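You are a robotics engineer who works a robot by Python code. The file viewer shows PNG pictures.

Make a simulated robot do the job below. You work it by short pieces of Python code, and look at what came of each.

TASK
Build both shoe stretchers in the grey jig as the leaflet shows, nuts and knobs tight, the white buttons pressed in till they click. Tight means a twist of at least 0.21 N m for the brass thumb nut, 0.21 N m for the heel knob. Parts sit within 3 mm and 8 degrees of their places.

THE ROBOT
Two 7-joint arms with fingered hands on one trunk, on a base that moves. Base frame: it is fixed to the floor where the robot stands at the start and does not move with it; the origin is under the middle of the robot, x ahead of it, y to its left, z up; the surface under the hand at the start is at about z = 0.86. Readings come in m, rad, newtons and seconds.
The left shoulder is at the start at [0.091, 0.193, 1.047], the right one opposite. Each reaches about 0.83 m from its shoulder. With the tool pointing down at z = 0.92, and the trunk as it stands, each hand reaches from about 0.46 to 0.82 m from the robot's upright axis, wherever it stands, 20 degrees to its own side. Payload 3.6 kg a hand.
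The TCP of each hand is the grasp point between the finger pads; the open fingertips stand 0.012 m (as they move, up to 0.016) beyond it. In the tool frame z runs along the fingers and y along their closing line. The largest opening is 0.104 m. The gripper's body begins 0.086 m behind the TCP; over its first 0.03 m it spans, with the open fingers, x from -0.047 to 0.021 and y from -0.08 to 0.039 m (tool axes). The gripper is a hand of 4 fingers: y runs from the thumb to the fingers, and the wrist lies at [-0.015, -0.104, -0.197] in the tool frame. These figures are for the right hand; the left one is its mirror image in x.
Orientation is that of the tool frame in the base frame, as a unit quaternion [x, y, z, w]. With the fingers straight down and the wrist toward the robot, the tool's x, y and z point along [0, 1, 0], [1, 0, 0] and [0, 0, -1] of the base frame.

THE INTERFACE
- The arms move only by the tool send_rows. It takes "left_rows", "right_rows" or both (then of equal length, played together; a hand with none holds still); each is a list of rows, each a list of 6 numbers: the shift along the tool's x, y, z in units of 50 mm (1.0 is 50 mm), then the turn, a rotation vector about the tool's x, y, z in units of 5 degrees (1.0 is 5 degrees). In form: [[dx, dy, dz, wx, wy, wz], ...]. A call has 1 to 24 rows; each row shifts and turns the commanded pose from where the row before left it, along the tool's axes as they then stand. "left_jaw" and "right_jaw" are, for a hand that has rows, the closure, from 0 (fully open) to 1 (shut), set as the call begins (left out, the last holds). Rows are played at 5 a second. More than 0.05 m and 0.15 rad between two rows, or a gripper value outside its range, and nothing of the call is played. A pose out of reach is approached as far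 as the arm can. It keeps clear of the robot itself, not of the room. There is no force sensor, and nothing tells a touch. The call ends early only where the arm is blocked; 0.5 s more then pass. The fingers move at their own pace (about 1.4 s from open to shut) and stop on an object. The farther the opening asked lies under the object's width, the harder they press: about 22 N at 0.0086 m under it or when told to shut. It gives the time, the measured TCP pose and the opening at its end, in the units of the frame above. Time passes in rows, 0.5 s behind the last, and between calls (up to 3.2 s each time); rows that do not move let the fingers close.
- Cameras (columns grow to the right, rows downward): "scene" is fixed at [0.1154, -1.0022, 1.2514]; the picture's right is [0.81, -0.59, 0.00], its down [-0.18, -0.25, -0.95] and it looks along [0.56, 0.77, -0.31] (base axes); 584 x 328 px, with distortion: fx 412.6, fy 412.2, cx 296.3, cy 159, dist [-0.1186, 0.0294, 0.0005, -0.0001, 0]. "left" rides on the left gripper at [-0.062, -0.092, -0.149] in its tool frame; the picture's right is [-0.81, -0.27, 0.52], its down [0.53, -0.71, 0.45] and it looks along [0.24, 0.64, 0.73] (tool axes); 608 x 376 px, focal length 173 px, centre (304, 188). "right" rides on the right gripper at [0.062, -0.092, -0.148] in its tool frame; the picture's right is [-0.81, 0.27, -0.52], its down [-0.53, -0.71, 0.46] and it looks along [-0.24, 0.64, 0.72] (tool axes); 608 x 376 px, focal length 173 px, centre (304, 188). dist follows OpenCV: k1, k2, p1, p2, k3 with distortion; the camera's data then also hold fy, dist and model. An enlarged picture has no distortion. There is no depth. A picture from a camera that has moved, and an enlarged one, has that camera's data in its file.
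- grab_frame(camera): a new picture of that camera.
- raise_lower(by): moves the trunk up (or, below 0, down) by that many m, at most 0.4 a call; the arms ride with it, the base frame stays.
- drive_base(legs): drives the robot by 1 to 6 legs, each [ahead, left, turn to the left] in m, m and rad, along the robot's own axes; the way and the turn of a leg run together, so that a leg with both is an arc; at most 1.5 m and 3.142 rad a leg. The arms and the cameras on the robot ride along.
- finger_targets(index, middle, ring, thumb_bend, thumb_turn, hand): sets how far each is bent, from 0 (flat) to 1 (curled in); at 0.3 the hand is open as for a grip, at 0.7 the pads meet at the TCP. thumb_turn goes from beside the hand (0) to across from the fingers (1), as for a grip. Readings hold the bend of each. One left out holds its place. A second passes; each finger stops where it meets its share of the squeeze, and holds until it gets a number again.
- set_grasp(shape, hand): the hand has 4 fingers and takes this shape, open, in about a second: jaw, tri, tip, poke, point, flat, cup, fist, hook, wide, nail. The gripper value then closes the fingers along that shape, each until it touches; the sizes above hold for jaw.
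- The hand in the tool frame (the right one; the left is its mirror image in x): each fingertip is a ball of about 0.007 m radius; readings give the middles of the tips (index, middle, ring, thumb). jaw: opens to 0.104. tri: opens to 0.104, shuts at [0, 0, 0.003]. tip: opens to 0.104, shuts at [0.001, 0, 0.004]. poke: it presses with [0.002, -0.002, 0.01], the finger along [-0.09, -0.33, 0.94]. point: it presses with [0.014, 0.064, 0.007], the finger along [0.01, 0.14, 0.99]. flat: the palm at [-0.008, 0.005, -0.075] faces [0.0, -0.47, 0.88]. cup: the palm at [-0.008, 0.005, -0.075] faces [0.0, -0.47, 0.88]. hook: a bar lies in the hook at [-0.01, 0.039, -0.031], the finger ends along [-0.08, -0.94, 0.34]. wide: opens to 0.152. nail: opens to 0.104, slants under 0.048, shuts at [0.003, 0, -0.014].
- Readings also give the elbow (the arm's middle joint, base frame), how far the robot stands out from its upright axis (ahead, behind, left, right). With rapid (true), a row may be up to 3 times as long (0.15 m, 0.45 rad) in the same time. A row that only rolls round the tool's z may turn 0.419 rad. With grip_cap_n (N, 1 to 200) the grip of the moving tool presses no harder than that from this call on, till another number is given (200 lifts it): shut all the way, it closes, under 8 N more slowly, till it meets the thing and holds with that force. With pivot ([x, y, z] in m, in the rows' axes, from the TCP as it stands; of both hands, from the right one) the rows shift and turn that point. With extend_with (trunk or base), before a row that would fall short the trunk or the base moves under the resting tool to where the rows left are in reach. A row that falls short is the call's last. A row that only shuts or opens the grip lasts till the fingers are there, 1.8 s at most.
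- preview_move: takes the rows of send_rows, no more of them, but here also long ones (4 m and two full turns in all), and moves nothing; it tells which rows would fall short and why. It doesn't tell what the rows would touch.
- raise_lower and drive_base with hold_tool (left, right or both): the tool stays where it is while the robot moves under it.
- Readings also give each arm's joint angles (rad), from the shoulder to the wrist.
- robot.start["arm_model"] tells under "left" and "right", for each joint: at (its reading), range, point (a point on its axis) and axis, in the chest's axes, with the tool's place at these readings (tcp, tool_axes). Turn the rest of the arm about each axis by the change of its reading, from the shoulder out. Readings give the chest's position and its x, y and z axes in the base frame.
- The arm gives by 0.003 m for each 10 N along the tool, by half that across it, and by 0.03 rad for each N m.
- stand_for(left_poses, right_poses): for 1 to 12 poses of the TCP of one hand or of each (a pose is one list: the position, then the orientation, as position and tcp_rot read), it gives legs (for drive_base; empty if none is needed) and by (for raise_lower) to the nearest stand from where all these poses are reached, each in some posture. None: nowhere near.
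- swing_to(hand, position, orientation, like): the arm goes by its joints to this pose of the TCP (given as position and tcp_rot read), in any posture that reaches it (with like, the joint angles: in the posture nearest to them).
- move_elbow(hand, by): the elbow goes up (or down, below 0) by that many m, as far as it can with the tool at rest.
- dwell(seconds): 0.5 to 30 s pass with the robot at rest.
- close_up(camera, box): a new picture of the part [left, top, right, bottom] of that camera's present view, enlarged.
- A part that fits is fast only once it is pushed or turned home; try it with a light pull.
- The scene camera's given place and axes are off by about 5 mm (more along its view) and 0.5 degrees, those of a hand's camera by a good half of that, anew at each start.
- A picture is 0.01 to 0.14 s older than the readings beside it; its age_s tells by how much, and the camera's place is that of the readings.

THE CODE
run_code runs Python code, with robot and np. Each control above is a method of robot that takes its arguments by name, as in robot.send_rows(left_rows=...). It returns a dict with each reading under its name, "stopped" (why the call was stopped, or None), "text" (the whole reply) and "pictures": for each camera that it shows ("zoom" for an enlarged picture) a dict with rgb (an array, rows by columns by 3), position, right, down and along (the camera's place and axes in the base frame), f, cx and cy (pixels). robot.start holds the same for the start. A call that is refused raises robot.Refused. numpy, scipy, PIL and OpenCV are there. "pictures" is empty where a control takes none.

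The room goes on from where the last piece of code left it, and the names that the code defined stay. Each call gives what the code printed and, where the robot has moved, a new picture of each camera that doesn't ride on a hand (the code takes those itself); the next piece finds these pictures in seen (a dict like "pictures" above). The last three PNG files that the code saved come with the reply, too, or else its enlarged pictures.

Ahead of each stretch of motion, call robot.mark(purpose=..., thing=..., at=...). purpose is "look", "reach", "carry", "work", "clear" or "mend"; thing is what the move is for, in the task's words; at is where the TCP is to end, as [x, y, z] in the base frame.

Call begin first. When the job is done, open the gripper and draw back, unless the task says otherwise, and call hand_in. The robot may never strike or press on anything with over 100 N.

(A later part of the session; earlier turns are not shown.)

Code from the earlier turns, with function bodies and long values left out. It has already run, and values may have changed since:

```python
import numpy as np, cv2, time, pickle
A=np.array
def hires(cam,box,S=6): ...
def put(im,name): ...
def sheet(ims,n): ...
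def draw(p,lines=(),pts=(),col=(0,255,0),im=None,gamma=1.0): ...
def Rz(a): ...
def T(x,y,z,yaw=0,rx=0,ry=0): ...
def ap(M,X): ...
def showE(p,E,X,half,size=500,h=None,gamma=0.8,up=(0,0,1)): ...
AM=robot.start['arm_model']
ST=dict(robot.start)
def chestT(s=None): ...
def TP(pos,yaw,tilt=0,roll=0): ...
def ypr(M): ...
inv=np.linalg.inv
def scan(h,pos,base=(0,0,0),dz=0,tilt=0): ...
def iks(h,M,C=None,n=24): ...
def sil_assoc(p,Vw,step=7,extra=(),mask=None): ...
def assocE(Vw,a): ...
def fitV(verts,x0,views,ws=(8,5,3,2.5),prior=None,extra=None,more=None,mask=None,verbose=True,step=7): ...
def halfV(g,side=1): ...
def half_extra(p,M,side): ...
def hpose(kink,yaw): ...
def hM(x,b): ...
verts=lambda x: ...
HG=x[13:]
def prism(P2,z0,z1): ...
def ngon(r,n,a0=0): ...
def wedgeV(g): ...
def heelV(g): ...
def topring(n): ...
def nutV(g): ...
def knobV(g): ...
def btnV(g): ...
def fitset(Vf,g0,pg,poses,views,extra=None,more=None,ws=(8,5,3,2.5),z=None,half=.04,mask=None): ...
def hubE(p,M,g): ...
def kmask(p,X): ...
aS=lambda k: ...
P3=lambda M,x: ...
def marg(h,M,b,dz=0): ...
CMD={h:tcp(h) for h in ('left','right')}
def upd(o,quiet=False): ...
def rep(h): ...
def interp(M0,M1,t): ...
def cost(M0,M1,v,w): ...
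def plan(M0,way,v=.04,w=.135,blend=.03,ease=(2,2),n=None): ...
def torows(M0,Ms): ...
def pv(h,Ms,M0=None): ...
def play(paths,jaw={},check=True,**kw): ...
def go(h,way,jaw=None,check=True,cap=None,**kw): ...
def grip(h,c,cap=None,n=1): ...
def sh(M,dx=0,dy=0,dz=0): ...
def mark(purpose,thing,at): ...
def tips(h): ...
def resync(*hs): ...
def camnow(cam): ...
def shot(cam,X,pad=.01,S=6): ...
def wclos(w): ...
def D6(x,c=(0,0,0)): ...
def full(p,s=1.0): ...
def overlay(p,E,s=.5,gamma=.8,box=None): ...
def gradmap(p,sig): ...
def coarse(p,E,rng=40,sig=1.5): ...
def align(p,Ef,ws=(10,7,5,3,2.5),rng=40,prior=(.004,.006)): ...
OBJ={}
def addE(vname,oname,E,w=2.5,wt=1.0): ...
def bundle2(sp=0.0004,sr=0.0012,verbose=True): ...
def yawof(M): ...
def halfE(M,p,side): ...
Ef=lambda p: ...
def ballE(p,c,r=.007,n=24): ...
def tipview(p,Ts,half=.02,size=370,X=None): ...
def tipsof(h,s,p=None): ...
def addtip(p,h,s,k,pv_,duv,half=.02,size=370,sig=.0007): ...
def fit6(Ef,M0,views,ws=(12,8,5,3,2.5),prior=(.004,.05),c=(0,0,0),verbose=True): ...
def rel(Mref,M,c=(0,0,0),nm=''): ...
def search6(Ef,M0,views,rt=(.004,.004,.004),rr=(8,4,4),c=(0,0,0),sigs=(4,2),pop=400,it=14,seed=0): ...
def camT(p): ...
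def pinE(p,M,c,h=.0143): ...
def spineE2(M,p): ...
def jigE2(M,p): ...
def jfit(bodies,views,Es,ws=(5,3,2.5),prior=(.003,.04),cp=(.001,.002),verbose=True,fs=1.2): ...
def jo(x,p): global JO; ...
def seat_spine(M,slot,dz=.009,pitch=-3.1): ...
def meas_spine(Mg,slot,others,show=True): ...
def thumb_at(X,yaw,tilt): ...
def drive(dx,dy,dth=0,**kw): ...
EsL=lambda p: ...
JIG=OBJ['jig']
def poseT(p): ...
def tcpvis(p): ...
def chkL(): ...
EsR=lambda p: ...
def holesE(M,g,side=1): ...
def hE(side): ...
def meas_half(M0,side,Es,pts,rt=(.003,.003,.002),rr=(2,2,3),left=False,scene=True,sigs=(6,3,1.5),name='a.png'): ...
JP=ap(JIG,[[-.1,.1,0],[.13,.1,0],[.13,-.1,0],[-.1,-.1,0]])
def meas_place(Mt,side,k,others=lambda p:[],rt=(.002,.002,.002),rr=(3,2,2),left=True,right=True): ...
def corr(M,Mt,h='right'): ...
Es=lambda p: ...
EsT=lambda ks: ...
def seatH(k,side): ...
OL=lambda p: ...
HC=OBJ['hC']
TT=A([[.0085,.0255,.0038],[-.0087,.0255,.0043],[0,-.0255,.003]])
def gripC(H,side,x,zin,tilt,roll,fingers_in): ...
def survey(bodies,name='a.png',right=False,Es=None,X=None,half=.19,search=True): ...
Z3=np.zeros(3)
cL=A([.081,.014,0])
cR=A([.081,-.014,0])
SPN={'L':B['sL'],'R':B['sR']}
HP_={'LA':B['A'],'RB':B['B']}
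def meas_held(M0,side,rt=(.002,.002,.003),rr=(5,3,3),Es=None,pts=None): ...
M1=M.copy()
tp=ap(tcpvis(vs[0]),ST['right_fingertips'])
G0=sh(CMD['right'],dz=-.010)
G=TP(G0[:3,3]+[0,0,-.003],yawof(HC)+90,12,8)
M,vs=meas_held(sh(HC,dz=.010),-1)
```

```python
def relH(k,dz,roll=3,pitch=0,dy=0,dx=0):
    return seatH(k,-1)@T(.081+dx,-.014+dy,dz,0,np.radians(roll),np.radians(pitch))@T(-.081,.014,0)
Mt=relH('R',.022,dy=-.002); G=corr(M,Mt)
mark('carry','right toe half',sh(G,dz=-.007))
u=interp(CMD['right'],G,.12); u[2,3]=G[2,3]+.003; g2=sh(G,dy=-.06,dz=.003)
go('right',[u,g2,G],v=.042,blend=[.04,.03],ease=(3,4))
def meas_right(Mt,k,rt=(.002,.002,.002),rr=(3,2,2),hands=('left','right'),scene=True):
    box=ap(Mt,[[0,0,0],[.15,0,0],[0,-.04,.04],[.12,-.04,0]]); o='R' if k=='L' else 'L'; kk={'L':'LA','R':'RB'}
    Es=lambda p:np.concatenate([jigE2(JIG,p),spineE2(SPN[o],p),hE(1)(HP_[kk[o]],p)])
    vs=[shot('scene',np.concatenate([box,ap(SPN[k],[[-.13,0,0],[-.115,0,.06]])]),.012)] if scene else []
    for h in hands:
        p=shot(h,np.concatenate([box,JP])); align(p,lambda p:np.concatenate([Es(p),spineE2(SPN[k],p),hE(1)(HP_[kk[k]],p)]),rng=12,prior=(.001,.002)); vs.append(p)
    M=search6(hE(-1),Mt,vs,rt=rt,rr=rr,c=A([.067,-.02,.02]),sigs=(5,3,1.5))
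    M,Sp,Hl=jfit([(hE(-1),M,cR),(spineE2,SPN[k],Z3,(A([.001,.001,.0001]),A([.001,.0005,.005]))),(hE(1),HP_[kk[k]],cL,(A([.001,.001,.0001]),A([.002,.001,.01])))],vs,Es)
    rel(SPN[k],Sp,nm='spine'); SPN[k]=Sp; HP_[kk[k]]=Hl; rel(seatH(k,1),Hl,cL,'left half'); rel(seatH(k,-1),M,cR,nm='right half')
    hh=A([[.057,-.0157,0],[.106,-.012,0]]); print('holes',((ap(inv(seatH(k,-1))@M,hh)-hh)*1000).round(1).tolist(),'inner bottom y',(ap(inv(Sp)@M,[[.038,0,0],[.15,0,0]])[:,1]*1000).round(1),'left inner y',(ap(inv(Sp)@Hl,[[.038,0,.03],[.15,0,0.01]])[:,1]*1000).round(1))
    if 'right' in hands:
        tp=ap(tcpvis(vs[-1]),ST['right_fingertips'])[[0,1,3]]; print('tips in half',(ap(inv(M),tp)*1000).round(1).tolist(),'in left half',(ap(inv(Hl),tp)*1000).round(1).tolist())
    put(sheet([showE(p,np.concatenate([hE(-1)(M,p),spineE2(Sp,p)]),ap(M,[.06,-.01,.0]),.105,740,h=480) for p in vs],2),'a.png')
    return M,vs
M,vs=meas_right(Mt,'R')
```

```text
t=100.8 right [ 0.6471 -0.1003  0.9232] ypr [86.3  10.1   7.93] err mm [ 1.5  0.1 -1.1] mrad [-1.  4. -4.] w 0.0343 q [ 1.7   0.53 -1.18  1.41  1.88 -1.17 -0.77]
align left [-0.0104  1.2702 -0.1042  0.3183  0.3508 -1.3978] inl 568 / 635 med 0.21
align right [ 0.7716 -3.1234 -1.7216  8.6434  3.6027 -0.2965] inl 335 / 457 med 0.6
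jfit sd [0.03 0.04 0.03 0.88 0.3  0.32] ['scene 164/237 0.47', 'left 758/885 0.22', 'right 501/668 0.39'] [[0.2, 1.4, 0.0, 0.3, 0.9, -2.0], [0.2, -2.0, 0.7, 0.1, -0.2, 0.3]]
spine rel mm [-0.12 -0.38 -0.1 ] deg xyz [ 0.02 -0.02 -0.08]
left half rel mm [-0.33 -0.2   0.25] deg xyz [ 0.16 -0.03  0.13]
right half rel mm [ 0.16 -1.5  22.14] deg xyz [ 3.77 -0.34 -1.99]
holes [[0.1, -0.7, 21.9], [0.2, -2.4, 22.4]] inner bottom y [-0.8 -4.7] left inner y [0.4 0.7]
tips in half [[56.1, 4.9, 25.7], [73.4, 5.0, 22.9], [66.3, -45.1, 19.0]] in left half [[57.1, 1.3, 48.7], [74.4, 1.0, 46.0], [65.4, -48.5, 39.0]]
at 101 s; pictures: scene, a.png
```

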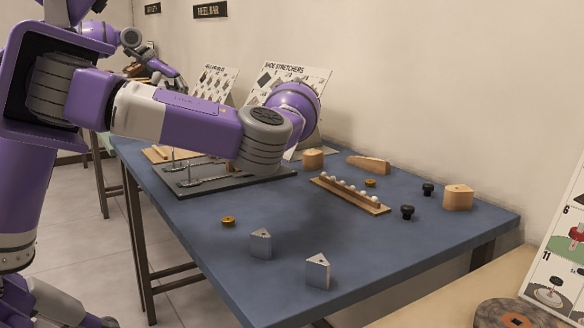

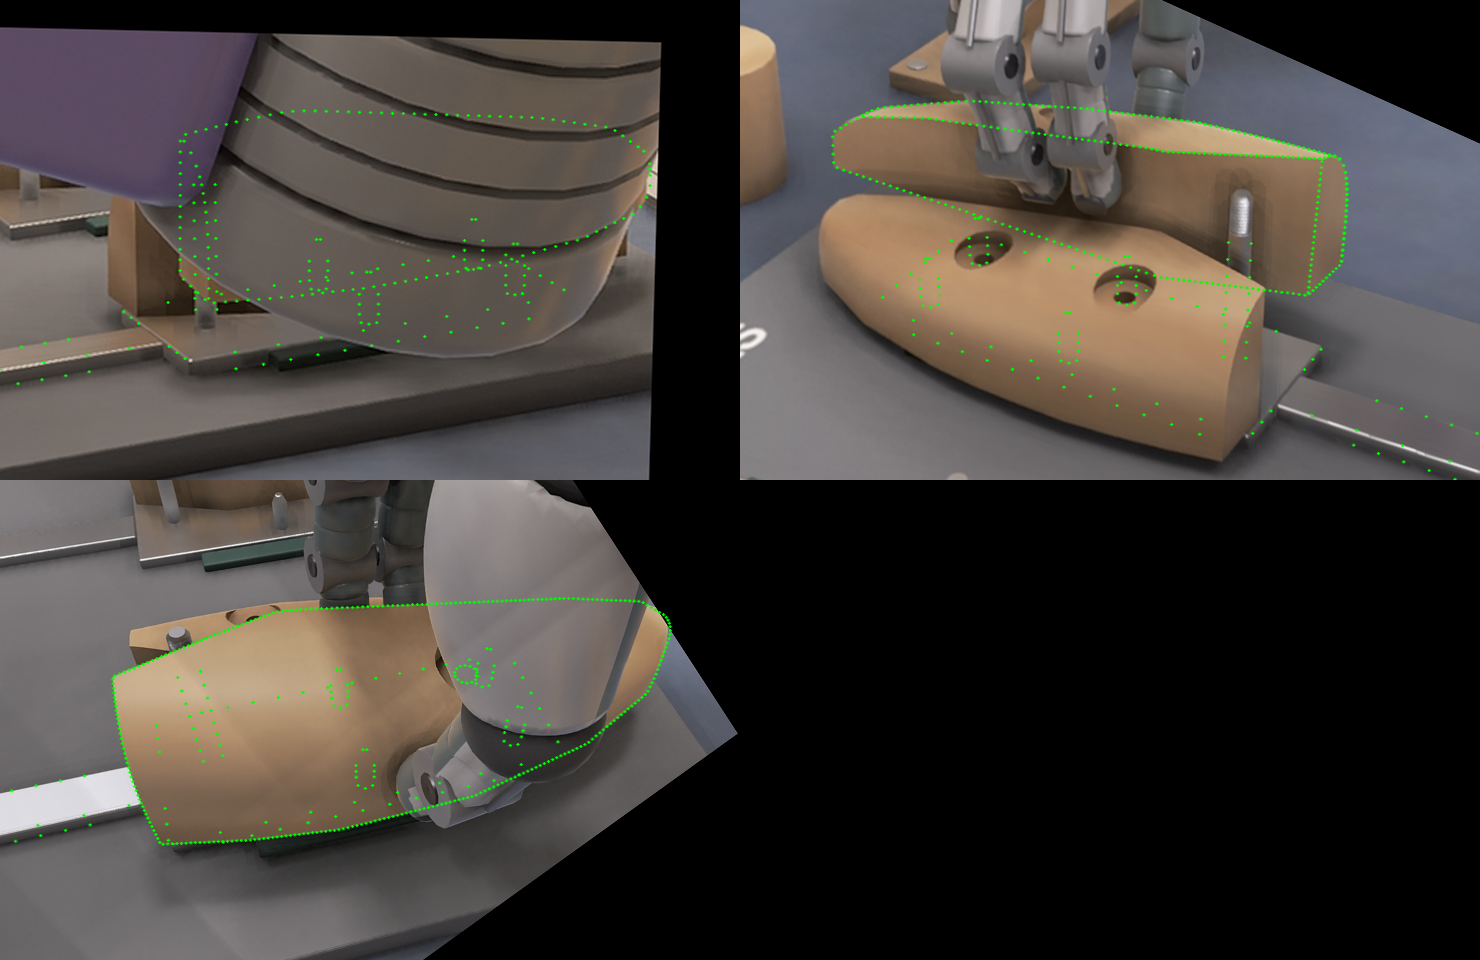

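```python
Mt=relH('R',.0166,roll=4,dy=-.0001,dx=-.0002)
G=Mt@T(.081,0,0,np.radians(-.4))@T(-.081,0,0)@inv(M)@CMD['right']
go('right',[sh(G,dz=.003),G],v=.002,w=.015,blend=.001,ease=(0,1))
M,vs=meas_right(Mt,'R',rt=(.001,)*3,rr=(2,1,1),scene=False)
```

```text
t=101.9 right [ 0.6451 -0.0999  0.9189] ypr [88.25 10.46  7.76] err mm [-0.4 -0.4  0.1] mrad [ 1. -4.  2.] w 0.0345 q [ 1.7   0.52 -1.2   1.39  1.9  -1.18 -0.82]
align left [ 0.2771  1.5179 -0.0963 -0.0293  0.9256 -2.0529] inl 566 / 636 med 0.22
align right [-1.0476 -1.7346  0.4347 -2.5331  0.6311 -6.4663] inl 386 / 471 med 0.3
jfit sd [0.03 0.04 0.04 0.91 0.32 0.33] ['left 730/883 0.23', 'right 510/660 0.37'] [[0.1, 1.4, -0.1, 0.0, 0.7, -1.4], [-0.6, -1.9, 0.3, -1.9, 1.1, -5.1]]
spine rel mm [0.15 0.11 0.04] deg xyz [ 0.04 -0.03  0.14]
left half rel mm [-0.28 -0.49  0.16] deg xyz [ 0.05 -0.03  0.09]
right half rel mm [ 0.04 -0.52 17.03] deg xyz [ 3.92 -0.37 -0.53]
holes [[0.0, -0.3, 16.8], [0.1, -0.8, 17.3]] inner bottom y [-0.9 -2. ] left inner y [0.2 0.4]
tips in half [[56.1, 4.9, 25.6], [73.4, 5.0, 22.8], [66.2, -45.1, 19.0]] in left half [[56.5, 1.8, 43.6], [73.8, 1.9, 40.9], [66.0, -47.8, 33.7]]
at 102 s; pictures: scene, a.png
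```

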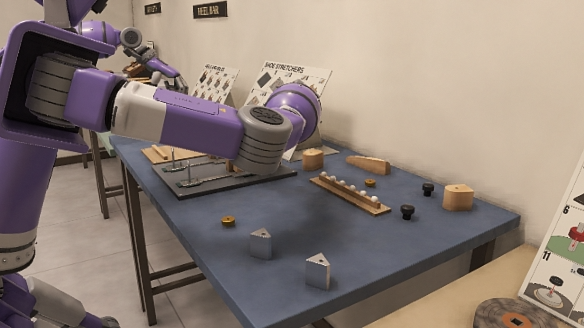

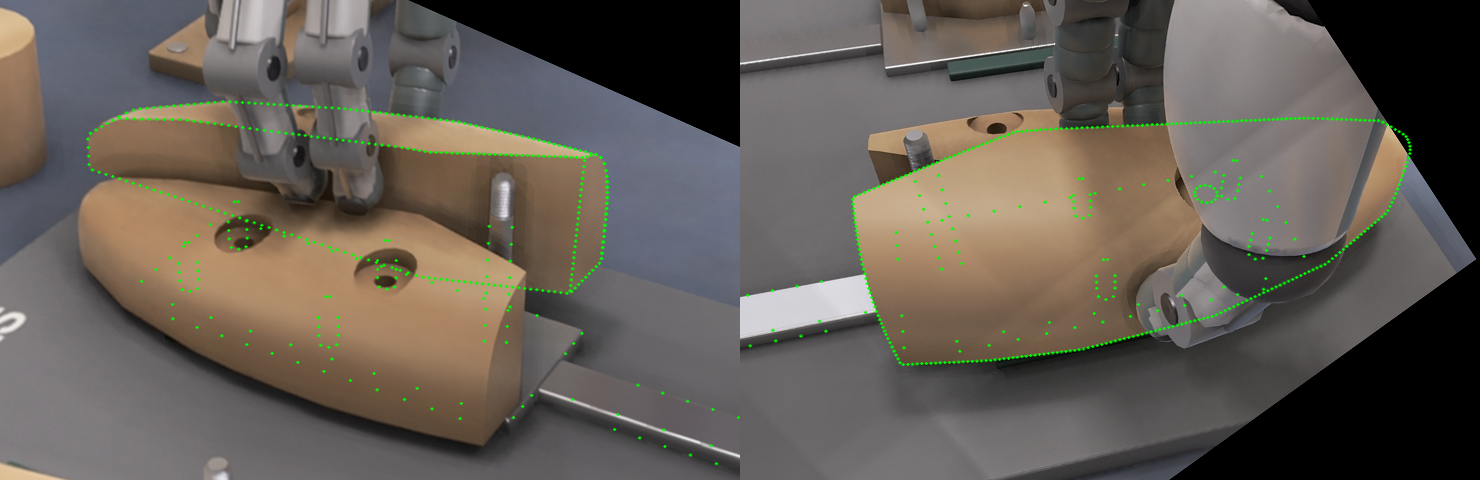

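```python
Mt=relH('R',.0160,roll=4,dy=-.0001,dx=-.0001)
G=Mt@T(.081,0,0,np.radians(-.15))@T(-.081,0,0)@inv(M)@CMD['right']
go('right',G,v=.002,w=.015,ease=(0,0))
mark('clear','right toe half',CMD['right'])
grip('right',wclos(.056))
M,vs=meas_right(seatH('R',-1),'R',rt=(.001,.002,.004),rr=(5,2,1),scene=False)
```

```text
t=102.5 right [ 0.6473 -0.0995  0.9188] ypr [88.19 10.8   8.12] err mm [ 1.8 -0.3  1. ] mrad [ 6. -4. -5.] w 0.0357 q [ 1.7   0.51 -1.19  1.37  1.91 -1.18 -0.83]
t=103.8 right [ 0.6465 -0.1005  0.9173] ypr [88.17 10.8   8.35] err mm [ 1.  -1.3 -0.5] mrad [ 6. -0. -4.] w 0.0553 q [ 1.7   0.51 -1.2   1.37  1.91 -1.18 -0.83]
align left [-0.0902  1.7089 -0.2991 -0.7247  0.0692 -1.5593] inl 556 / 624 med 0.26
align right [-0.5201 -2.8233 -1.4241  1.4208  2.3085 -0.4309] inl 447 / 528 med 0.36
jfit sd [0.03 0.04 0.04 0.98 0.36 0.35] ['left 683/829 0.24', 'right 573/722 0.29'] [[-0.0, 1.6, -0.2, -0.4, 0.3, -1.5], [-0.6, -2.6, -1.0, -0.1, 2.0, -0.3]]
spine rel mm [-0.09 -0.02 -0.03] deg xyz [ 0.04  0.01 -0.02]
left half rel mm [-0.29 -0.31  0.24] deg xyz [ 0.1  -0.   -0.08]
right half rel mm [ 0.56 -0.01  0.26] deg xyz [ 0.06 -0.08 -0.19]
holes [[0.6, 0.1, 0.2], [0.6, -0.1, 0.3]] inner bottom y [-0.7 -1. ] left inner y [0.5 0.4]
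tips in half [[55.5, 15.7, 43.9], [73.3, 15.7, 41.6], [65.7, -55.7, 29.7]] in left half [[56.3, 14.5, 43.9], [74.2, 14.5, 41.6], [66.5, -57.0, 29.8]]
at 104 s; pictures: scene, a.png
```

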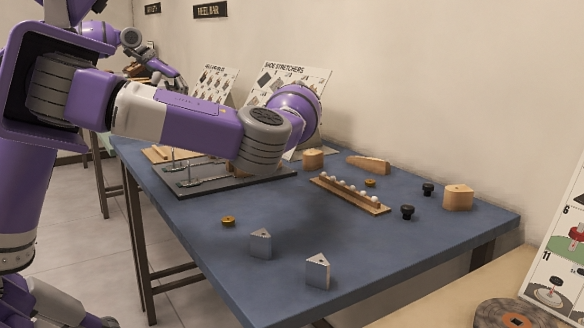

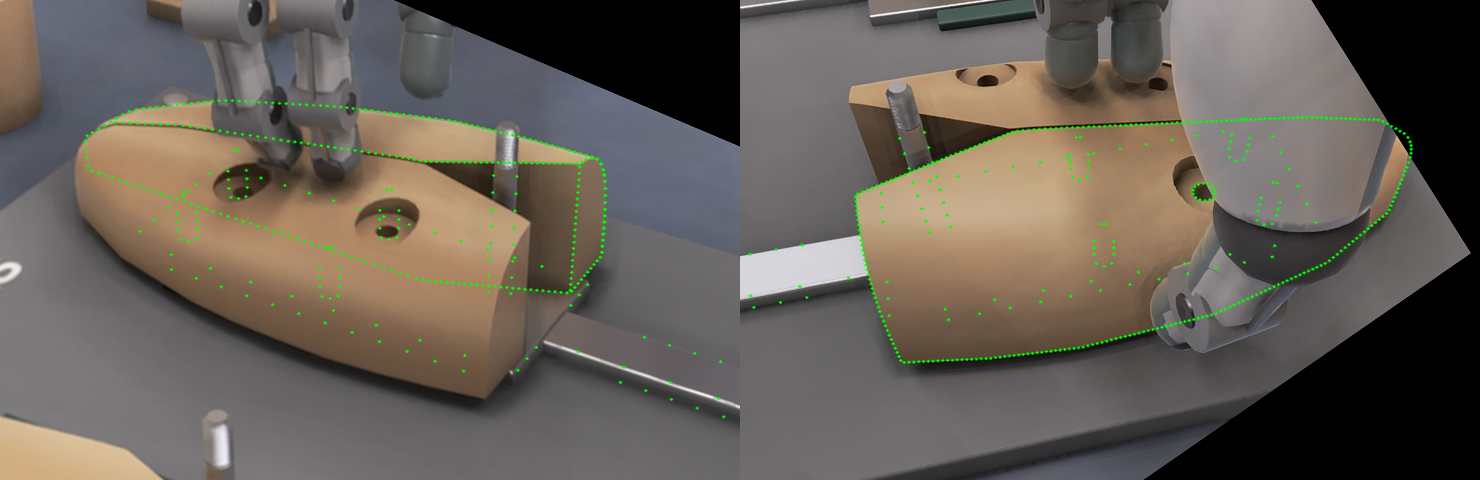

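```python
HP_['RC']=M.copy()
b=ST['robot x, y, heading']; C0=inv(T(b[0]-.002,b[1],0,b[2]-.002))@chestT(); print(C0[:3,3])
Sx=hires('scene',[0,60,160,328],S=3); 
im=draw(Sx,lines=[[[x,-.1-.07,z] for z in (.5,1.1)] for x in (.12,.17,.22,.27,.32)]+[[[x,-.17,z] for x in (.1,.35)] for z in (.83,.86,1.0)],gamma=.7); put(im,'a.png')
HD=OBJ['hD']; TTL=TT*[-1,1,1]
def gripD(H,x,zin,tilt,roll):
    M=TP([0,0,0],yawof(H)-90,tilt,roll); t=ap(inv(H),ap(M,TTL))-ap(inv(H),[0,0,0])
    M[:3,3]=ap(H,A([x,.0058,zin])-t[2]); return M
GD=gripD(HD,.0655,.0220,-5.5,-6); print(ap(inv(HD)@GD,TTL)*1000)
PD=relH('L',.019,roll=6)@inv(HD)@GD; print(PD[:3,3],ypr(PD))
def mj(h,M,b,dz=0):
    a=marg(h,M,b,dz)
    if a is None: return '-'
    rg=A(AM[h]['range']); return '%.2f j%d'%(a[0],1+np.minimum(a[1]-rg[:,0],rg[:,1]-a[1]).argmin())
for b in [(.2,-.15,-.4),(.2,-.1,-.5),(.22,-.15,-.4),(.2,-.2,-.4),(.18,-.15,-.55),(.2,-.2,-.55),(.22,-.25,-.3)]:
    a=marg('left',GD,b); a2=marg('left',PD,b)
    print(b,mj('left',GD,b),mj('left',sh(GD,dz=.1),b),mj('left',PD,b),None if a is None else a[2][3],None if a2 is None else a2[2][3])
```

```text
[0.0539 0.0008 1.1705]
[[ 56.9629 -44.9741  17.2043]
 [ 74.0165 -44.7541  14.9197]
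 [ 65.5      5.8     22.    ]]
[0.6529 0.0302 0.9176] [-93.1305 -11.959   -5.7601]
(0.2, -0.15, -0.4) 0.87 j6 0.73 j6 0.46 j4 [0.6465 0.0087 1.0891] [0.478  0.2822 1.1686]
(0.2, -0.1, -0.5) 0.85 j6 0.71 j6 0.38 j4 [0.661  0.0243 1.0903] [0.5079 0.3087 1.1792]
(0.22, -0.15, -0.4) 0.84 j6 0.70 j6 0.39 j4 [0.6651 0.0284 1.088 ] [0.4853 0.2875 1.1793]
(0.2, -0.2, -0.4) 0.88 j6 0.73 j6 0.53 j4 [0.6418 0.0031 1.0882] [0.452  0.242  1.1896]
(0.18, -0.15, -0.55) 0.88 j6 0.72 j6 0.49 j4 [0.6464 0.0085 1.0912] [0.4687 0.2614 1.2002]
(0.2, -0.2, -0.55) 0.88 j6 0.71 j6 0.49 j4 [0.6548 0.0178 1.0936] [0.4469 0.2258 1.2056]
(0.22, -0.25, -0.3) 0.88 j6 0.73 j6 0.58 j4 [ 0.6382 -0.0015  1.0864] [0.4346 0.2133 1.1831]
at 104 s; pictures: a.png
```

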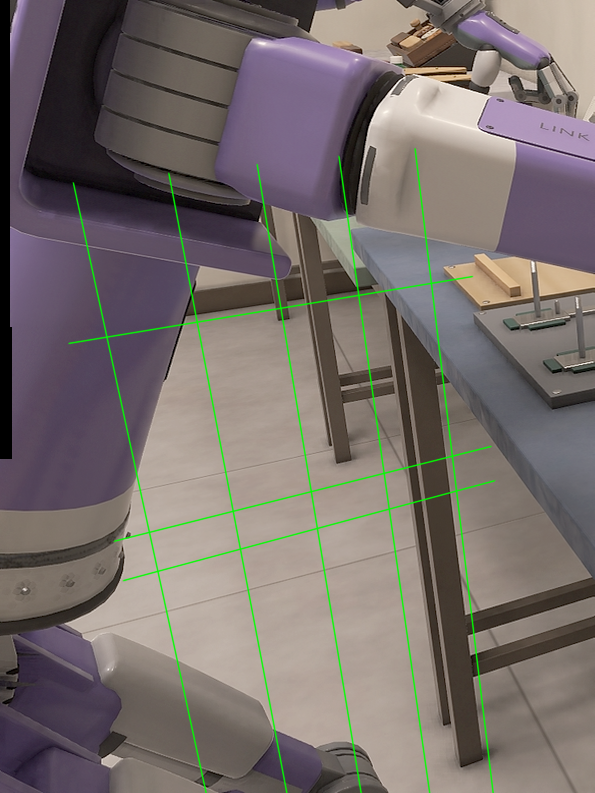

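```python
def legs_to(x,y,th):
    b=A(ST['robot x, y, heading'])-[.002,0,.002]; d=Rz(-b[2])[:2,:2]@(A([x,y])-b[:2]); return float(d[0]),float(d[1]),float(th-b[2])
def baseT(): b=A(ST['robot x, y, heading'])-[.002,0,.002]; return T(b[0],b[1],0,b[2])
NB=T(.2,-.15,0,-.4); back=baseT()@inv(NB)
PR=back@TP([.52,-.33,1.04],25); PL=back@TP([.67,.0,1.02],-25); print(PR[:3,3],ypr(PR),PL[:3,3],ypr(PL))
mark('clear','right toe half',PR)
pr=plan(CMD['right'],[sh(CMD['right'],dz=.075),PR],blend=.035,v=.04,ease=(2,3)); pl=plan(CMD['left'],[PL],n=len(pr))
play({'right':pr,'left':pl},{'left':wclos(.056)})
mark('reach','second right toe half',GD)
o=drive(*legs_to(.2,-.15,-.4))
kk={'LA':1,'RB':1,'RC':-1}
EsAll=lambda p:np.concatenate([jigE2(JIG,p)]+[spineE2(SPN[k],p) for k in 'LR']+[hE(s)(HP_[k],p) for k,s in kk.items()])
Rh=shot('right',ap(JIG,[[-.16,.12,0],[-.16,-.12,0],[.16,-.12,0],[.16,.12,0.03]])); align(Rh,EsAll,rng=15,prior=(.001,.002)); rel(CMD['right'],tcpvis(Rh))
put(overlay(Rh,EsAll(Rh),.6),'a.png')
```

```text
[ 0.4862 -0.1409  1.04  ] [47.9756 -0.      0.    ] [0.4955 0.2215 1.02  ] [-2.0244 -0.      0.    ]
t=106.3 right [ 0.4869 -0.139   1.0405] ypr [47.91  0.28  0.23] err mm [0.7 1.9 0.5] mrad [ 6. -0. -1.] w 0.0553 q [ 2.1   0.86 -1.26  2.46  1.38 -1.3   0.81]
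t=106.3 left [0.4956 0.2216 1.0205] ypr [-1.95  0.16  0.16] err mm [0.1 0.1 0.5] mrad [ 3. -3.  1.] w 0.055 q [ 1.08  2.04 -0.54  2.47  1.41 -0.81  0.82]
[ 0.1232 -0.1001  0.003 ] -> [0.1881, -0.1569, -0.399] [0.2385, -0.1836, 1.1682] [0.8066, -0.3414, -0.4826] [0.3899, 0.9209, 0.0002]
left [ 0.6586 -0.0132  1.0205] [ 0.1631 -0.2347  0.0005] [-22.8836   0.1932  -0.1233]
right [ 0.5102 -0.3422  1.0393] [ 0.024  -0.2013 -0.0007] [-22.9093   0.0966   0.0615]
align right [-1.1344 -0.1725  0.4465  0.8871 -0.9313  0.3546] inl 802 / 929 med 0.26
 rel mm [-0.88 -1.08  0.01] deg xyz [ 0.05 -0.05  0.01]
at 108 s; pictures: scene, a.png
```

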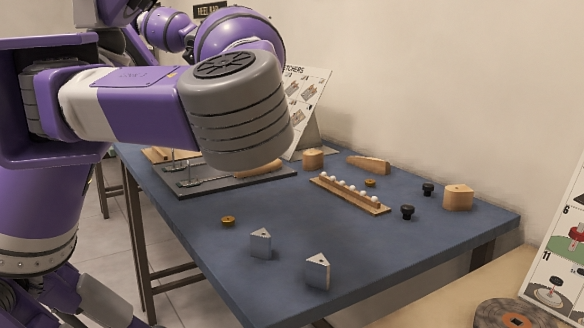

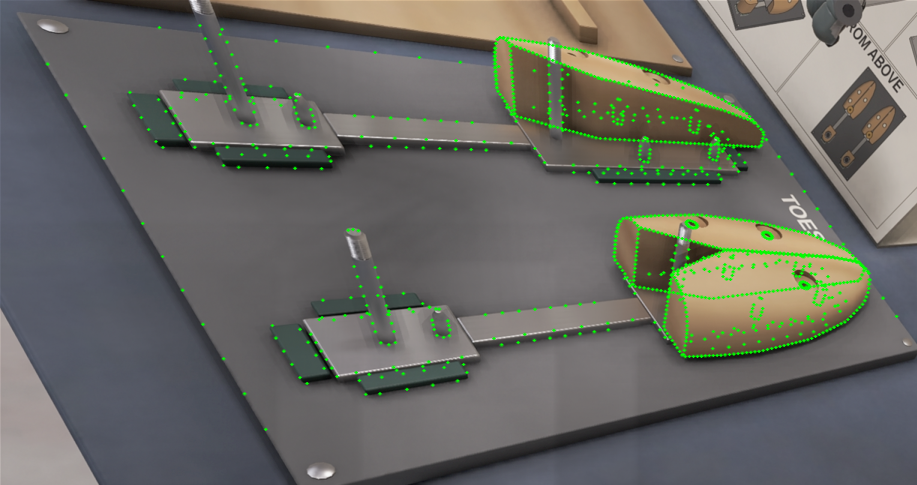

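```python
CMD['right']=tcpvis(Rh)
w1=interp(CMD['left'],GD,.3); w1[:3,3]=[.76,-.19,1.0]
mark('reach','second right toe half',GD)
go('left',[w1,sh(GD,dz=.10),sh(GD,dz=.05)],v=.045,blend=[.07,.03],ease=(3,4))
Lh=shot('left',np.concatenate([ap(HD,[[0,0,0],[.15,0,0]]),tips('left'),[[.85,-.317,.87]]]),.025); align(Lh,EsT('D'),rng=15,prior=(.001,.002)); rel(CMD['left'],tcpvis(Lh))
print(ap(inv(HD)@tcpvis(Lh),ST['left_fingertips'])*1000,ST['left_elbow'])
S=shot('scene',np.concatenate([tips('left'),ap(HD,[[0,0,0],[.15,0,0]])]),.07)
put(sheet([overlay(Lh,EsT('D')(Lh),.6),draw(full(S,1.2),pts=tips('left'),lines=[[[1.022,-.22,.86],[1.022,-.22,1.05]]],gamma=.8)],2),'a.png')
```

```text
t=112.2 left [ 0.9493 -0.2203  0.9311] ypr [-3.53 -5.42 -5.93] err mm [ 0.1  0.1 -1.2] mrad [ 1. -1. -2.] w 0.0551 q [ 1.74  0.44 -0.83  0.93  0.7  -1.32  0.67]
align left [ 0.7738  0.2392 -1.5583  0.2062  2.7864  1.1137] inl 249 / 266 med 0.16
 rel mm [-0.68  1.05  2.36] deg xyz [ 0.01  0.23 -0.03]
[[ 55.9962 -55.1893  64.1968]
 [ 73.7956 -55.3973  62.2688]
 [ 94.5337 -18.4857 123.3035]
 [ 64.3837  15.6087  70.7868]] [0.6303, -0.0208, 1.0802]
at 112 s; pictures: scene, a.png
```

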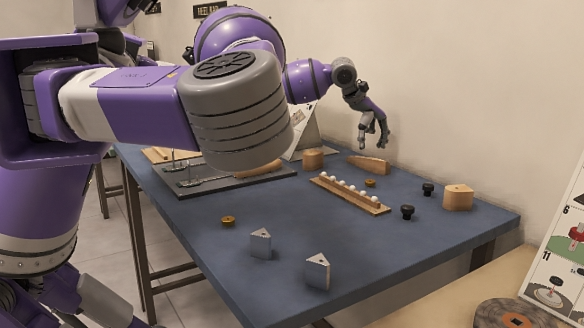

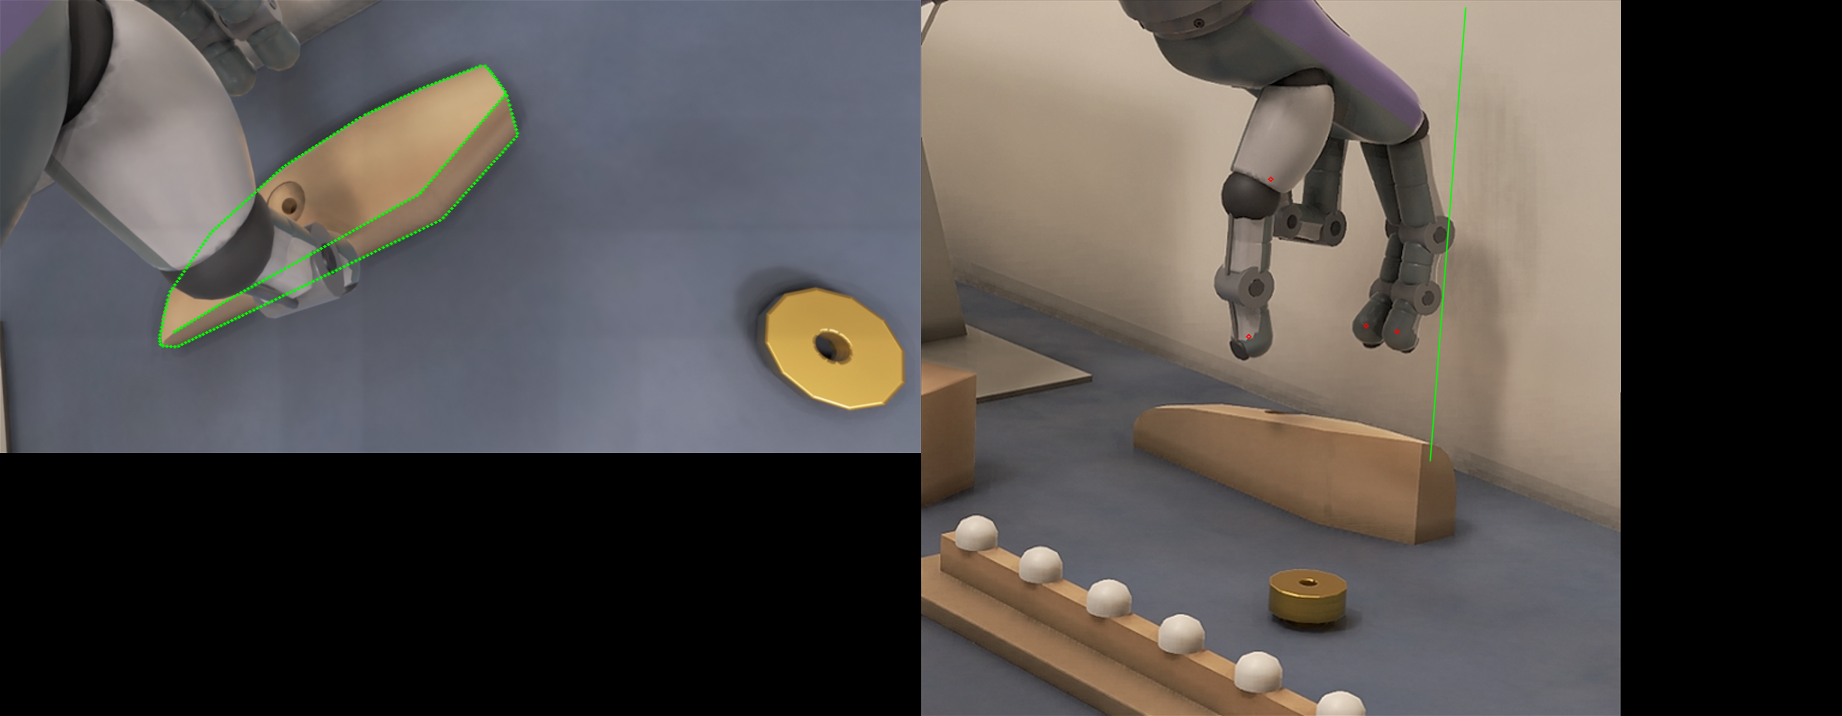

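```python
def aim(p,Gt): return Gt@inv(tcpvis(p))@CMD[p['cam']]
G=aim(Lh,GD); G[2,3]-=.0004
go('left',G,v=.02,ease=(1,2))
grip('left',1.0,cap=10)
print(ap(inv(HD),tips('left'))*1000)
mark('carry','second right toe half',PD)
go('left',sh(G,dz=.012),v=.005,ease=(1,1))
def meas_held(M0,side,h='right',rt=(.002,.002,.003),rr=(5,3,3),Es=None,pts=None):
    c=A([.067,.02*side,.02]); box=ap(M0,[[0,0,0],[.15,0,0],[0,.04*side,.04],[.12,.04*side,0]])
    Rh=shot(h,box if pts is None else np.concatenate([box,pts]),.02); Rh['dT']=np.zeros(6); vs=[Rh,shot('scene',box,.02)]
    M=search6(hE(side),M0,vs,rt=rt,rr=rr,c=c,sigs=(6,3,1.5)); M,=jfit([(hE(side),M,c)],vs,Es)
    tp=ap(tcpvis(Rh),ST[h+'_fingertips']); print((ap(inv(M),tp)*1000).round(1).tolist())
    put(sheet([showE(p,np.concatenate([hE(side)(M,p)]),ap(M,[.07,.02*side,.02]),.09,740,h=520) for p in vs],2),'a.png')
    return M,vs
M,vs=meas_held(sh(HD,dz=.011),-1,'left'); rel(HD,M,(.067,-.02,.02)); print('lowest',(ap(M,halfV(HG,-1))[:,2].min()-HD[2,3])*1000)
```

```text
t=113.4 left [ 0.9487 -0.2206  0.8838] ypr [-3.53 -5.42 -5.93] err mm [ 0.3 -1.2 -0.4] mrad [ 5. -1. -2.] w 0.0551 q [ 1.66  0.43 -0.83  0.9   0.67 -1.23  0.67]
t=114.7 left [ 0.9488 -0.2205  0.884 ] ypr [-3.53 -5.42 -5.93] err mm [ 0.4 -1.1 -0.2] mrad [ 5. -1. -2.] w 0.0353 q [ 1.66  0.43 -0.83  0.9   0.67 -1.23  0.67]
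[[ 56.2306 -43.1698  18.5532]
 [ 75.1011 -43.4853  17.2638]
 [ 97.2362 -17.224   77.7458]
 [ 65.5456   8.2198  24.0854]]
t=115.7 left [ 0.9488 -0.2181  0.8938] ypr [-3.54 -5.5  -6.02] err mm [ 0.4  1.3 -2.4] mrad [ 4.  0. -2.] w 0.0331 q [ 1.67  0.44 -0.82  0.91  0.68 -1.25  0.67]
jfit sd [0.32 0.3  0.13 0.98 0.58 0.85] ['left 287/315 0.13', 'scene 131/145 0.12'] [[0.2, -0.2, -0.6, -0.3, -0.1, -0.3]]
[[58.7, -44.5, 18.6], [76.0, -43.9, 15.8], [98.7, -17.9, 83.5], [66.2, 3.9, 21.1]]
 rel mm [-0.48  2.72 10.87] deg xyz [ 2.28 -0.65 -1.76]
lowest 9.525171389900722
at 116 s; pictures: scene, a.png
```

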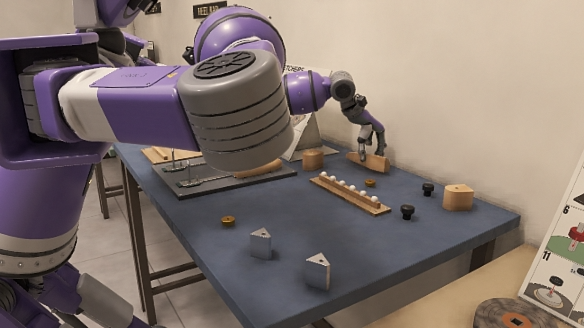

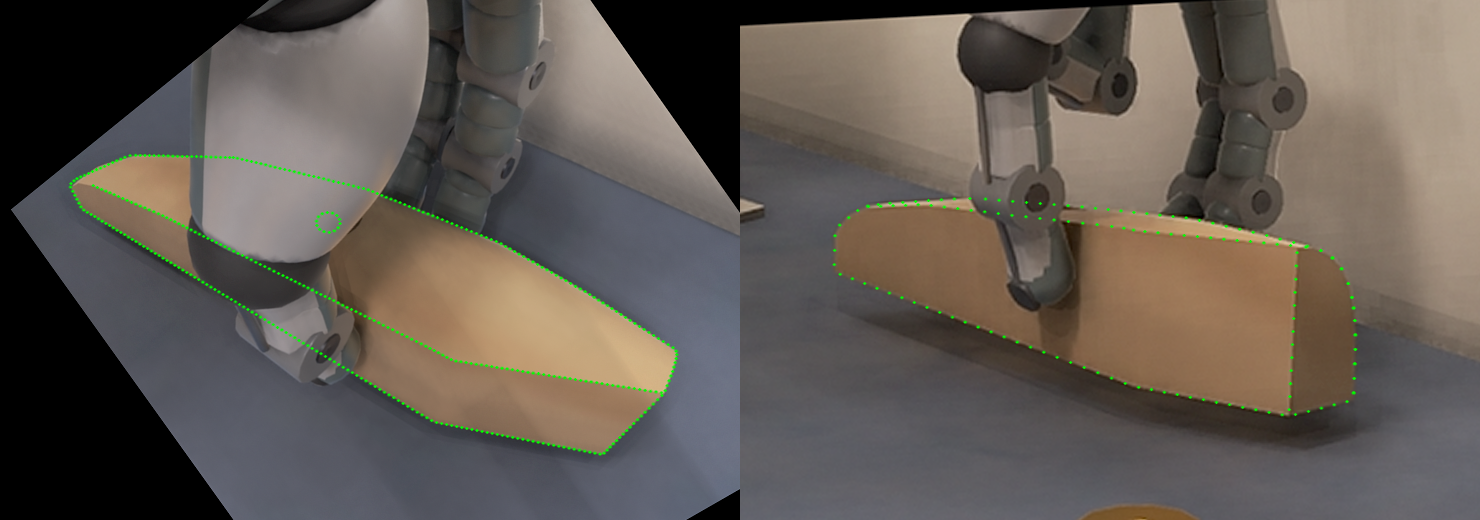

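```python
Mt=relH('L',.025,roll=6,dy=-.0015); G=corr(M,Mt,'left')
mark('carry','second right toe half',sh(G,dz=-.007))
u=sh(CMD['left']); u[2,3]=.975; w1=interp(u,G,.45); w1[:3,3]=[.76,-.19,.975]; g2=G.copy(); g2[2,3]=.975
go('left',[u,w1,g2,G],v=.036,w=.12,blend=[.035,.07,.02],ease=(4,5))
_mr=meas_right
def meas_right(Mt,k,h='left',rt=(.002,.002,.002),rr=(3,2,2),scene=True):
    box=ap(Mt,[[0,0,0],[.15,0,0],[0,-.04,.04],[.12,-.04,0]]); o='R' if k=='L' else 'L'
    Es=lambda p:np.concatenate([jigE2(JIG,p),spineE2(SPN[o],p),hE(1)(HP_['RB'],p),hE(-1)(HP_['RC'],p)])
    vs=[shot('scene',np.concatenate([box,ap(SPN[k],[[-.13,0,0],[-.115,0,.06]])]),.012)] if scene else []
    for hh in ('right','left'):
        p=shot(hh,np.concatenate([box,JP])); align(p,lambda p:np.concatenate([Es(p),spineE2(SPN[k],p),hE(1)(HP_['LA'],p)]),rng=12,prior=(.001,.002)); vs.append(p)
    M=search6(hE(-1),Mt,vs,rt=rt,rr=rr,c=A([.067,-.02,.02]),sigs=(5,3,1.5))
    M,Sp,Hl=jfit([(hE(-1),M,cR),(spineE2,SPN[k],Z3,(A([.001,.001,.0001]),A([.001,.0005,.005]))),(hE(1),HP_['LA'],cL,(A([.001,.001,.0001]),A([.002,.001,.01])))],vs,Es)
    rel(SPN[k],Sp,nm='spine'); SPN[k]=Sp; HP_['LA']=Hl; rel(seatH(k,1),Hl,cL,'left half'); rel(seatH(k,-1),M,cR,nm='right half')
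    hh=A([[.057,-.0157,0],[.106,-.012,0]]); print('holes',((ap(inv(seatH(k,-1))@M,hh)-hh)*1000).round(1).tolist(),'inner bottom y',(ap(inv(Sp)@M,[[.038,0,0],[.15,0,0]])[:,1]*1000).round(1),'left inner y',(ap(inv(Sp)@Hl,[[.038,0,.03],[.15,0,0.01]])[:,1]*1000).round(1))
    tp=ap(tcpvis(vs[-1]),ST['left_fingertips'])[[0,1,3]]; print('tips in half',(ap(inv(M),tp)*1000).round(1).tolist(),'in left half',(ap(inv(Hl),tp)*1000).round(1).tolist())
    put(sheet([showE(p,np.concatenate([hE(-1)(M,p),spineE2(Sp,p)]),ap(M,[.06,-.01,.0]),.105,740,h=480) for p in vs],2),'a.png')
    return M,vs
M,vs=meas_right(Mt,'L',scene=False)
```

```text
t=120.4 left [0.6551 0.0262 0.9249] ypr [-91.12 -10.05  -6.2 ] err mm [ 0.9 -0.4 -1.6] mrad [ 7. -5.  5.] w 0.0327 q [ 0.9   1.68 -0.55  1.98  2.05 -1.17 -0.92]
align right [-1.1746 -0.5461  0.3514  1.2643 -1.5043  0.4472] inl 623 / 739 med 0.29
align left [ 1.2843 -0.677  -0.5443  0.996  -1.1086  0.4947] inl 673 / 802 med 0.36
jfit sd [0.02 0.03 0.04 0.52 0.46 0.3 ] ['right 655/868 0.34', 'left 926/1099 0.28'] [[-1.0, -0.3, 0.6, 0.7, -1.0, 0.4], [1.2, -0.3, -0.7, -0.4, -1.5, 1.0]]
spine rel mm [-0.36  0.03 -0.1 ] deg xyz [ 0.05 -0.   -0.19]
left half rel mm [-0.25 -0.39 -0.25] deg xyz [-0.52  0.12  0.25]
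right half rel mm [ 0.81 -1.89 26.07] deg xyz [ 7.5  -0.54  0.25]
holes [[0.8, -2.0, 25.6], [0.8, -1.8, 26.6]] inner bottom y [-3.  -2.5] left inner y [0.5 0.8]
tips in half [[59.0, -44.4, 19.9], [76.3, -43.8, 16.9], [66.3, 4.0, 21.0]] in left half [[59.7, -50.2, 41.2], [76.9, -49.2, 38.5], [66.9, -2.4, 49.2]]
at 120 s; pictures: scene, a.png
```

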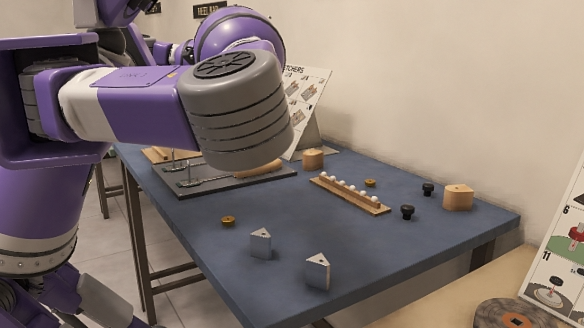

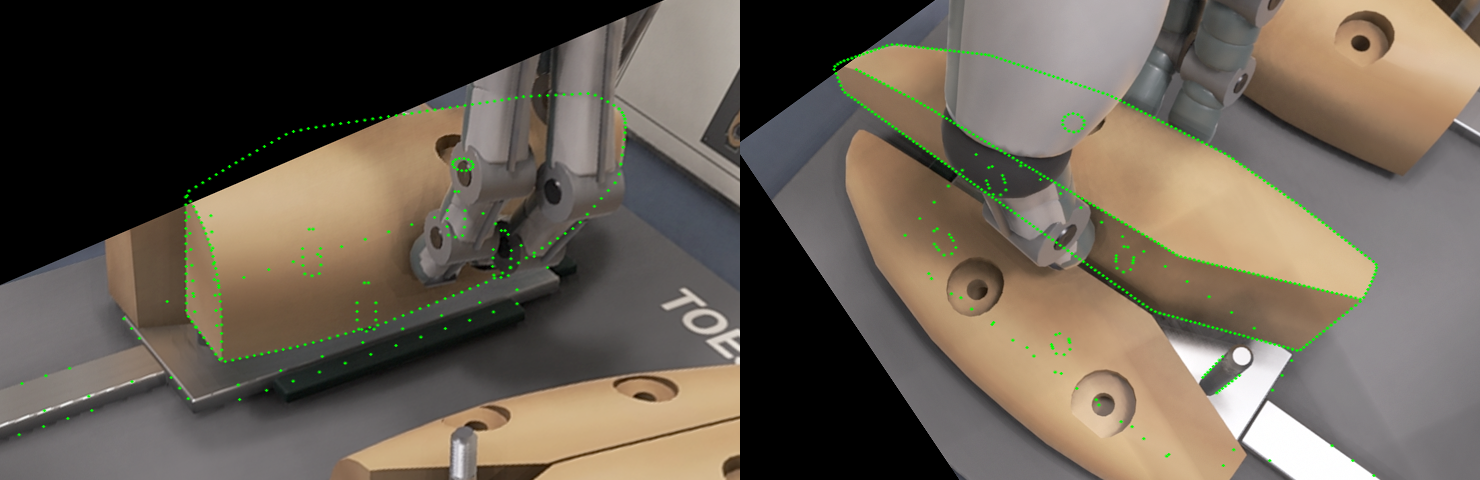

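```python
Mt=relH('L',.0181,roll=7,dy=-.0001,dx=.0001)
G=corr(M,Mt,'left')
go('left',[sh(G,dz=.004),G],v=.003,w=.015,blend=.001,ease=(0,1))
M,vs=meas_right(Mt,'L',rt=(.001,)*3,rr=(2,1,1),scene=False)
```

```text
t=121.4 left [0.6546 0.0297 0.9199] ypr [-91.73  -9.32  -7.04] err mm [0.7 1.  1.1] mrad [ 2. -0.  0.] w 0.0327 q [ 0.89  1.67 -0.56  1.96  2.07 -1.17 -0.96]
align right [-0.9466 -0.4875  0.4369  1.0654 -0.9538  0.3754] inl 610 / 725 med 0.29
align left [ 1.111  -0.2086 -1.2325 -1.1345  1.6062  0.3075] inl 683 / 761 med 0.27
jfit sd [0.02 0.03 0.04 0.54 0.46 0.31] ['right 646/851 0.33', 'left 872/1037 0.27'] [[-0.8, -0.3, 0.6, 0.4, -0.7, 0.5], [1.1, -0.2, -1.2, -1.1, 1.4, 0.4]]
spine rel mm [-0.04 -0.08 -0.1 ] deg xyz [ 0.05  0.03 -0.05]
left half rel mm [-0.22 -0.21 -0.15] deg xyz [-0.55  0.08  0.33]
right half rel mm [ 0.71  1.12 19.65] deg xyz [ 6.89  0.07 -0.22]
holes [[0.7, 1.2, 19.5], [0.7, 1.0, 19.9]] inner bottom y [ 0.4 -0. ] left inner y [0.6 1.1]
tips in half [[59.0, -44.4, 19.9], [76.3, -43.7, 16.9], [66.3, 4.1, 21.0]] in left half [[59.5, -46.9, 35.3], [76.7, -46.1, 32.4], [67.2, 0.9, 42.7]]
at 121 s; pictures: scene, a.png
```

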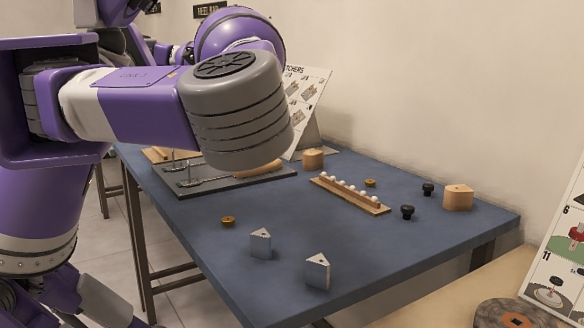

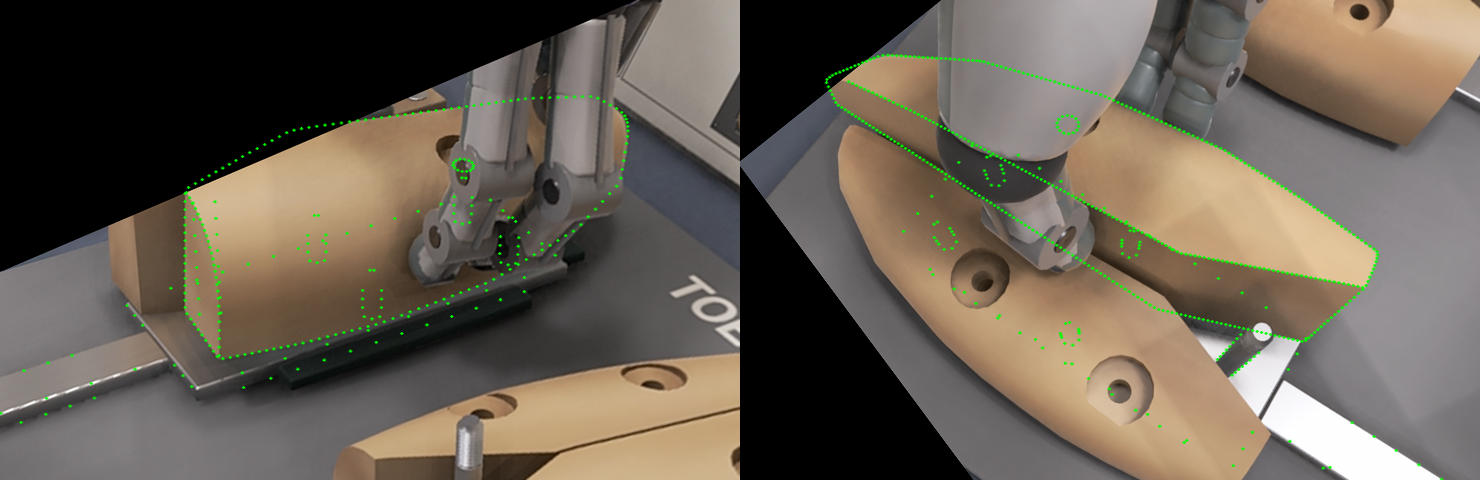

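```python
go('left',sh(CMD['left'],-.0005,-.0005,-.0010),v=.002,ease=(0,0))
mark('clear','second right toe half',CMD['left'])
grip('left',wclos(.056))
M,vs=meas_right(seatH('L',-1),'L',rt=(.001,.002,.004),rr=(5,2,1),scene=False)
```

```text
t=121.8 left [0.6541 0.0285 0.9182] ypr [-91.73  -9.32  -7.04] err mm [0.7 0.3 0.4] mrad [ 2. -0.  0.] w 0.0327 q [ 0.89  1.67 -0.56  1.96  2.06 -1.16 -0.96]
t=123.4 left [0.6546 0.0296 0.9177] ypr [-91.73  -9.32  -7.04] err mm [ 1.2  1.4 -0.1] mrad [ 2. -0.  0.] w 0.0567 q [ 0.89  1.67 -0.57  1.96  2.06 -1.16 -0.96]
align right [-0.9531 -0.0691  0.8879 -0.3552 -0.6858  0.2083] inl 664 / 769 med 0.28
align left [-0.304  -0.2732 -1.2126 -1.771  -1.6125 -0.0946] inl 691 / 772 med 0.29
jfit sd [0.03 0.03 0.04 0.61 0.48 0.28] ['right 744/926 0.32', 'left 828/1004 0.30'] [[-1.0, -0.1, 0.7, 0.0, -0.9, 0.0], [-0.2, -0.3, -1.2, -1.6, -1.3, -0.4]]
spine rel mm [ 0.01  0.16 -0.03] deg xyz [0.02 0.02 0.11]
left half rel mm [-0.19 -0.57 -0.02] deg xyz [-0.62  0.1   0.2 ]
right half rel mm [ 0.72 -0.43  0.13] deg xyz [-0.75  0.17 -0.77]
holes [[0.7, -0.1, 0.2], [0.7, -0.8, 0.0]] inner bottom y [-0.7 -2.2] left inner y [0.4 0.6]
tips in half [[58.7, -57.6, 29.6], [77.7, -56.2, 28.4], [64.7, 12.7, 42.4]] in left half [[58.8, -58.7, 29.5], [77.8, -57.5, 28.4], [66.0, 11.6, 42.2]]
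at 123 s; pictures: scene, a.png
```

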